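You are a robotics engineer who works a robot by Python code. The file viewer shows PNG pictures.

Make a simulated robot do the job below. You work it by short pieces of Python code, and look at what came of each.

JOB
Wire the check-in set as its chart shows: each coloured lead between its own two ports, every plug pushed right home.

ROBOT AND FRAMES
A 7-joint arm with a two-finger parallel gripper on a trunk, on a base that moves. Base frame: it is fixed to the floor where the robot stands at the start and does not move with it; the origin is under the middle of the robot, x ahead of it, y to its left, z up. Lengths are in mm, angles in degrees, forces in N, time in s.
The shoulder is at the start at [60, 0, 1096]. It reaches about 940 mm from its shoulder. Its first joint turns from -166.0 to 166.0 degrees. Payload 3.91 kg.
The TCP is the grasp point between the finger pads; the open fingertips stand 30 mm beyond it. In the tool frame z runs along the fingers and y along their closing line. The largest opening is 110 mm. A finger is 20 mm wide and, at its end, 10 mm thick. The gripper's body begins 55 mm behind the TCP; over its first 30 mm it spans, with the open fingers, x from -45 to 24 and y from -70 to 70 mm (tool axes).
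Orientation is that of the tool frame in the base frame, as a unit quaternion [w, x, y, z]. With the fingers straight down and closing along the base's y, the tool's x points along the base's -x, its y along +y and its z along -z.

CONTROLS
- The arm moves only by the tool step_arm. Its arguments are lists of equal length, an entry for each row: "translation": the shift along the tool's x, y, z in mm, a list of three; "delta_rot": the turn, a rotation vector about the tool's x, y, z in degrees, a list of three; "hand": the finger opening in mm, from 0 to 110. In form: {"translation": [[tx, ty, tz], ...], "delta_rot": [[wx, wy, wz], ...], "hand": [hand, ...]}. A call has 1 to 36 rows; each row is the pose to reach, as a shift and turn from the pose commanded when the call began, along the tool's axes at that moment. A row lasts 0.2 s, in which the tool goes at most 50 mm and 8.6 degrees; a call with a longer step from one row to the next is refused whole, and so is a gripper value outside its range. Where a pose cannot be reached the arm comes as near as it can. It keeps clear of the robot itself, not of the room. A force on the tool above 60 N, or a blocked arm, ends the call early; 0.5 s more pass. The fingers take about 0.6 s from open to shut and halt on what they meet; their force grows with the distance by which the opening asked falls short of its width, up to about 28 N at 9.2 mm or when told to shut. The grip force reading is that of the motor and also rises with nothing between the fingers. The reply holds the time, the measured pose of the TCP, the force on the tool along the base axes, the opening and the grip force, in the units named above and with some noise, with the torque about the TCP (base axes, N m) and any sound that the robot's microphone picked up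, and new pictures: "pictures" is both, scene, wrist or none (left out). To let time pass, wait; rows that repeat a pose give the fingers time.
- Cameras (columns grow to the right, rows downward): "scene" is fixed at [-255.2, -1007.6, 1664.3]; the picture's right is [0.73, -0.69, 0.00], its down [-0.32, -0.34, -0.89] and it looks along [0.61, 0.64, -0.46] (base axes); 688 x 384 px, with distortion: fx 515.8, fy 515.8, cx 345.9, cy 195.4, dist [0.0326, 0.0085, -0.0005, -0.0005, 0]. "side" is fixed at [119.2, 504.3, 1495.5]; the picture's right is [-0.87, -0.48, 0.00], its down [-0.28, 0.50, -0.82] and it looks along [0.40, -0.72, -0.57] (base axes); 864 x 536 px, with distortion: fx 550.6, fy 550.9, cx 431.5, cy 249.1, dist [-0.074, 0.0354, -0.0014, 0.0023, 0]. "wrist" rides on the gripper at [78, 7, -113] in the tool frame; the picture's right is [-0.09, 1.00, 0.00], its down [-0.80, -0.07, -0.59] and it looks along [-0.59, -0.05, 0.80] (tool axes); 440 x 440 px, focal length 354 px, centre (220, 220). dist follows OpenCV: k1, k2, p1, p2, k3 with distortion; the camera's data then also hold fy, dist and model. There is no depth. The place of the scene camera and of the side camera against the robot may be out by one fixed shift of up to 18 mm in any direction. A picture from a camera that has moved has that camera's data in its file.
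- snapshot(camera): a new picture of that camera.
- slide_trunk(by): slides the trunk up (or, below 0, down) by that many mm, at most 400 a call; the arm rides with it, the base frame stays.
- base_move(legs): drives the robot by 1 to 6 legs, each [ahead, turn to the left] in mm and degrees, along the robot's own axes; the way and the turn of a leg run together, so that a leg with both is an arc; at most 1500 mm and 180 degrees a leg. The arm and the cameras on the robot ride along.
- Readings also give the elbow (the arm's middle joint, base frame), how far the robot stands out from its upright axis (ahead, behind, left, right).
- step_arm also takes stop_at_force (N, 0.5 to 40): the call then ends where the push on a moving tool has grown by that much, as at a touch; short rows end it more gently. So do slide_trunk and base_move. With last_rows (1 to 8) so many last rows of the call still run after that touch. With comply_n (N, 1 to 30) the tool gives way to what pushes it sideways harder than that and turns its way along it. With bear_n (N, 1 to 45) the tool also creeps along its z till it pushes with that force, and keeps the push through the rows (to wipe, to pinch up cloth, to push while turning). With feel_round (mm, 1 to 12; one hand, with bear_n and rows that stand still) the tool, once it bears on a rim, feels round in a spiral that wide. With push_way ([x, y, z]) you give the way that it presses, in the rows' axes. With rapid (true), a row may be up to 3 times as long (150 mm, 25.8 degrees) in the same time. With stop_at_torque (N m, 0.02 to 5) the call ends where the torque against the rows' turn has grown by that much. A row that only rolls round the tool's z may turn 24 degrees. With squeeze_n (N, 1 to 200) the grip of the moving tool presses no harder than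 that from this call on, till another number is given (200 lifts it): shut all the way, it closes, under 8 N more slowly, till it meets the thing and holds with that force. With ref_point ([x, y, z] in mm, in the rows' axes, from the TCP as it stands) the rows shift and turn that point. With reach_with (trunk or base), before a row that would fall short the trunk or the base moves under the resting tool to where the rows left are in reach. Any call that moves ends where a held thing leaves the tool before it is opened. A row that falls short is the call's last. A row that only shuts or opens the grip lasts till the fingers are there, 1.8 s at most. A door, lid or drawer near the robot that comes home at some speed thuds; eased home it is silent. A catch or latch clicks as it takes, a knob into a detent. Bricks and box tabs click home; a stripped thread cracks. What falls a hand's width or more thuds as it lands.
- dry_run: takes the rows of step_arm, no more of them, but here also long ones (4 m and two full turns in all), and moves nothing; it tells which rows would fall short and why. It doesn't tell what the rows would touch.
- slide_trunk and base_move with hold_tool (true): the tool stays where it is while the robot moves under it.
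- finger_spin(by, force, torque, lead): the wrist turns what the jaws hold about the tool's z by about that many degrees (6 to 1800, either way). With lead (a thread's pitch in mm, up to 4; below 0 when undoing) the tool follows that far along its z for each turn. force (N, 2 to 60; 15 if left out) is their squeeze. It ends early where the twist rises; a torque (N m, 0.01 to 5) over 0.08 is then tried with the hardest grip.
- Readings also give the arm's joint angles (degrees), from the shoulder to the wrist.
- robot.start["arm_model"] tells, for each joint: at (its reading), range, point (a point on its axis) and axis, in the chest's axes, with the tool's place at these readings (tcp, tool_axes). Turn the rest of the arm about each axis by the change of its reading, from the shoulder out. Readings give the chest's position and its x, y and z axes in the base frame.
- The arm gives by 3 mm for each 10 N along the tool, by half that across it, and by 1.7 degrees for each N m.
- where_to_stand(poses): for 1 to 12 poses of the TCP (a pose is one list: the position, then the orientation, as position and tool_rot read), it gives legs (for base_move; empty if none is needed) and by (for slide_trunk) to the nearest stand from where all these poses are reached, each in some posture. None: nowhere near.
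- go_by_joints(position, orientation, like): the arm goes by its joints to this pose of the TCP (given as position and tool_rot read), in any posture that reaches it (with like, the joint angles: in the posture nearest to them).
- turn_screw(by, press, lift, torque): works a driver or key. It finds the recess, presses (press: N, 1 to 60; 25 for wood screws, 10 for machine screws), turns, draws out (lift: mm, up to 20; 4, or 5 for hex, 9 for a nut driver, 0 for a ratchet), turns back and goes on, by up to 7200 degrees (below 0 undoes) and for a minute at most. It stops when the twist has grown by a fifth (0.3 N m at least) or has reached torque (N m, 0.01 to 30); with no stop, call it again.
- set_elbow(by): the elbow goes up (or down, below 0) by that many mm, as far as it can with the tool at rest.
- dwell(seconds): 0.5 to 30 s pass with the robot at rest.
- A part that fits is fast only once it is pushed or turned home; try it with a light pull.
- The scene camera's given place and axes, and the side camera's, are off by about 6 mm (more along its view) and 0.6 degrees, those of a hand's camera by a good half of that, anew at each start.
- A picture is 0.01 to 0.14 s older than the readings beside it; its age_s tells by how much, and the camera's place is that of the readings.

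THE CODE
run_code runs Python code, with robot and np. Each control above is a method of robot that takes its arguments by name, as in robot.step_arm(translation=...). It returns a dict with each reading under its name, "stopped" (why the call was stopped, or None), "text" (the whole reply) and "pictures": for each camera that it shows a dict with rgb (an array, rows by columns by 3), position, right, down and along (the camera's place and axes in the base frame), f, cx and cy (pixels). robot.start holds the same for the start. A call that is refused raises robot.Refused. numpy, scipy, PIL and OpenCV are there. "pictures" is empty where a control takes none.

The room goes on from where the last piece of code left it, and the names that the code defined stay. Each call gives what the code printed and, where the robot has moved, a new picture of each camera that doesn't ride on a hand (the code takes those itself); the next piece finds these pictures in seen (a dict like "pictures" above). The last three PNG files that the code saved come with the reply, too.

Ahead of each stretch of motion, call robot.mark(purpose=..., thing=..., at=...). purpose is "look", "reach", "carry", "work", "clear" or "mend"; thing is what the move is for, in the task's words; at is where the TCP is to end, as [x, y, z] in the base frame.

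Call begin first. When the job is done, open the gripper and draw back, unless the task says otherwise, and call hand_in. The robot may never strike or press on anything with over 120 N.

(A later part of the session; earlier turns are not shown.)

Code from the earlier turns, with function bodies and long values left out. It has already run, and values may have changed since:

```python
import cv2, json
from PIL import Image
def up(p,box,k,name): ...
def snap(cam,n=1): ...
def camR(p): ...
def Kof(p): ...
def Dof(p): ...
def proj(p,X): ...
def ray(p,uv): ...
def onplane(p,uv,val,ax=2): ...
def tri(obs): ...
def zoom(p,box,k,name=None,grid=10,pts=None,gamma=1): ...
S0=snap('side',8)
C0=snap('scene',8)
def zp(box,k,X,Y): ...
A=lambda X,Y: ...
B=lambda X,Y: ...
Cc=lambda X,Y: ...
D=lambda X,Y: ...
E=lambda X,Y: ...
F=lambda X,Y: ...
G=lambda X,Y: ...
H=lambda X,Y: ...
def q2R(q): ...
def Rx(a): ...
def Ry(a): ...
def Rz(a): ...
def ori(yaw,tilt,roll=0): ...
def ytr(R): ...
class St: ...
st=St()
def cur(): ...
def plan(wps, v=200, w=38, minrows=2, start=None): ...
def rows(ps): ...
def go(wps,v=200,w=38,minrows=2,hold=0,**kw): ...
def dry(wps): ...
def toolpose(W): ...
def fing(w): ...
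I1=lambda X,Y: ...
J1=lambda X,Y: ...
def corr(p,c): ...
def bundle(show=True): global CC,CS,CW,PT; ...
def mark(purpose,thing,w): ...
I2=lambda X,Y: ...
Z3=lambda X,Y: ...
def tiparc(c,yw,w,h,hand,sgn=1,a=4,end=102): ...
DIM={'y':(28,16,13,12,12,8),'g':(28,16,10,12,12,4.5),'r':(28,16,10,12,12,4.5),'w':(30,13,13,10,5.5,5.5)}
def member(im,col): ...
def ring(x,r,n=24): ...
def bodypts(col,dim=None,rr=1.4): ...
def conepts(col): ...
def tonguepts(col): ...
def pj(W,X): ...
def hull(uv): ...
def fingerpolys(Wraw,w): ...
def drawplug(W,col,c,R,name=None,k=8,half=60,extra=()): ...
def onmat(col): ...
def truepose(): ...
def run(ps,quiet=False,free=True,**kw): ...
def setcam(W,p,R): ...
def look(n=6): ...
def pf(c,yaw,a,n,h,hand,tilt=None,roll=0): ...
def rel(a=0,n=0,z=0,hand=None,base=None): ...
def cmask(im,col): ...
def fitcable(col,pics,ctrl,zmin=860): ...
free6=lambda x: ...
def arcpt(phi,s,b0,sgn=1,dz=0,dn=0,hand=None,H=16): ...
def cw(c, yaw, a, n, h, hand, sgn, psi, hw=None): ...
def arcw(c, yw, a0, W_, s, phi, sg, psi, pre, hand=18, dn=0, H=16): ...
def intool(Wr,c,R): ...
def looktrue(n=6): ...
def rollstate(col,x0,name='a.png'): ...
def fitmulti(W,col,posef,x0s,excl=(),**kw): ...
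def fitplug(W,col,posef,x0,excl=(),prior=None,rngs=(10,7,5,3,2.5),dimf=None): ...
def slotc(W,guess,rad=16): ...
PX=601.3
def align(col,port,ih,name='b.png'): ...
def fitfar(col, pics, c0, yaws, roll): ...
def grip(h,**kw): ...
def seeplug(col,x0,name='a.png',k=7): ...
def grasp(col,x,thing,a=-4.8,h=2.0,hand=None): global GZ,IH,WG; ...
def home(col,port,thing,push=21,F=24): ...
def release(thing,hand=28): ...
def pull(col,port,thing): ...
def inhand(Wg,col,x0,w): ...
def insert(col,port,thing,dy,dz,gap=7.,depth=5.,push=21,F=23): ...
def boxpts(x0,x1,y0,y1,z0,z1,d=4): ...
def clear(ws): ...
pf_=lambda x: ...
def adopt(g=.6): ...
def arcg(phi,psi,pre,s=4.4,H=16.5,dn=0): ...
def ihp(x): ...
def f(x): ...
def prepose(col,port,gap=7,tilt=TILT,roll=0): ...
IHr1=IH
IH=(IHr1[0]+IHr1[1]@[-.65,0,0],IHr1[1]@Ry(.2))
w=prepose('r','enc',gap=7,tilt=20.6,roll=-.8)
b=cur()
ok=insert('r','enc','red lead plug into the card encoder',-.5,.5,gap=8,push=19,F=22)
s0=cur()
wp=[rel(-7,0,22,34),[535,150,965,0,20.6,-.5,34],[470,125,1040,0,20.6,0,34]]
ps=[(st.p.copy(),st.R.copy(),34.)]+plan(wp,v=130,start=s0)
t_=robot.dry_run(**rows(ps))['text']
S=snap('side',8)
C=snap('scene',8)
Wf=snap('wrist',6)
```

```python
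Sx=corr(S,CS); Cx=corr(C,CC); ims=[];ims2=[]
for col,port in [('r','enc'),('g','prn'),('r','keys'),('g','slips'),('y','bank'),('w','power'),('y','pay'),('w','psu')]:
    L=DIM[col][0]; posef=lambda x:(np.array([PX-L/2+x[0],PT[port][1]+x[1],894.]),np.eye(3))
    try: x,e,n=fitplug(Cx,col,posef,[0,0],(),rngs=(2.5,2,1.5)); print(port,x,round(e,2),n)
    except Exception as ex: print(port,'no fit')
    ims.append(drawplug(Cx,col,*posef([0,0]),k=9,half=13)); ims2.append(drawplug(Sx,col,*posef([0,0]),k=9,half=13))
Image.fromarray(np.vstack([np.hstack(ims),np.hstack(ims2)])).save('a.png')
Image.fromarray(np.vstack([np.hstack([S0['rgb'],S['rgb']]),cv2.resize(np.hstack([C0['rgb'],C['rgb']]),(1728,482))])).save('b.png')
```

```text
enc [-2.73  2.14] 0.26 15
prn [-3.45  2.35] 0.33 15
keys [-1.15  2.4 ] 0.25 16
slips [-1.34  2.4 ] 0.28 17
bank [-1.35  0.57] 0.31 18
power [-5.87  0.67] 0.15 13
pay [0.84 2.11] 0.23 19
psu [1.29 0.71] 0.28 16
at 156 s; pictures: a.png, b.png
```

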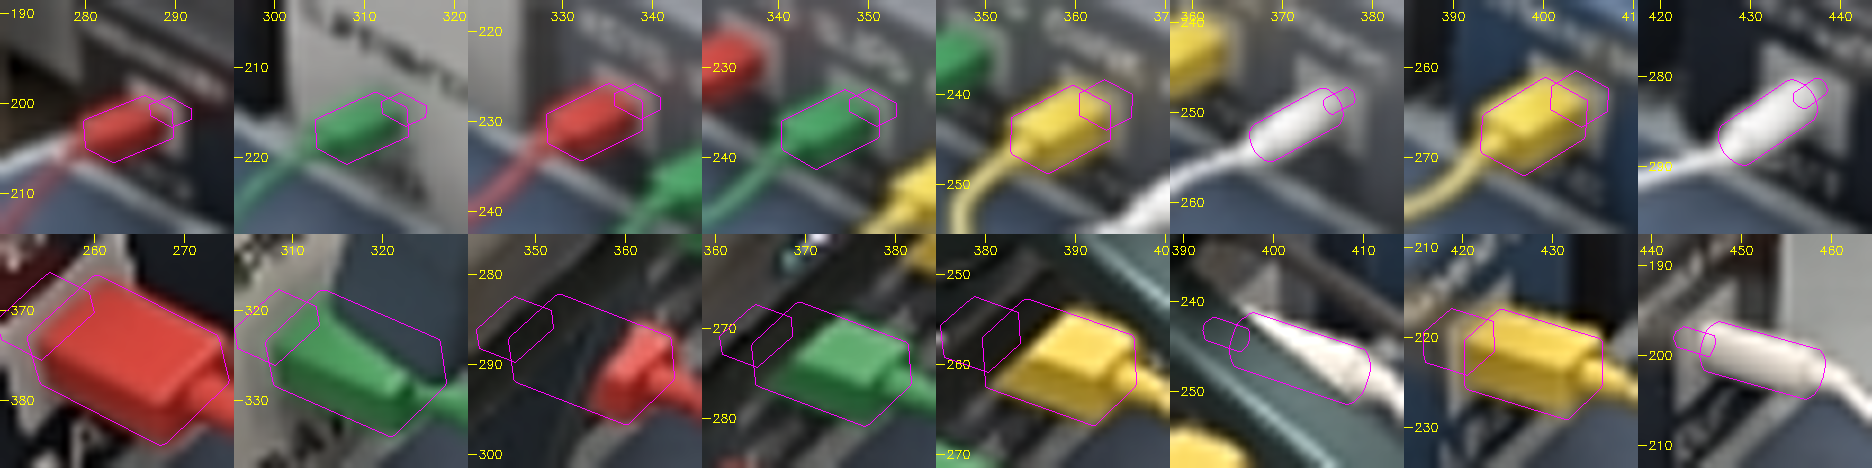

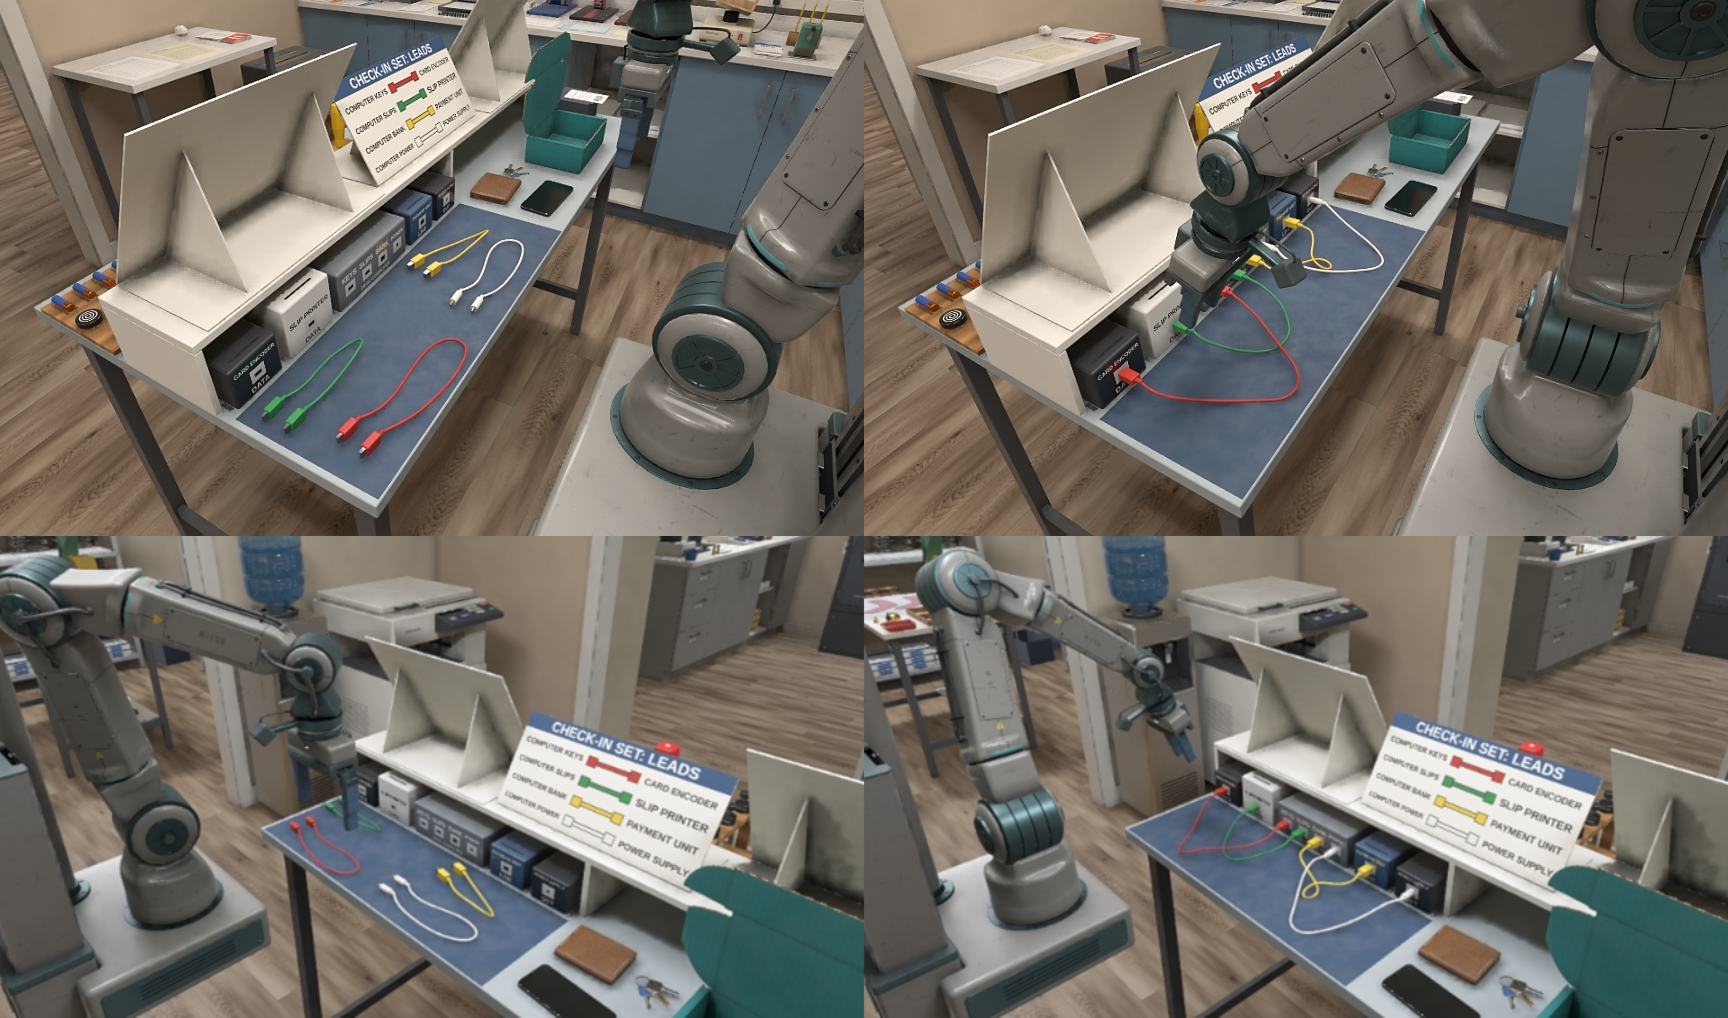

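Request:
hand_in()

```text
Handed in.
```

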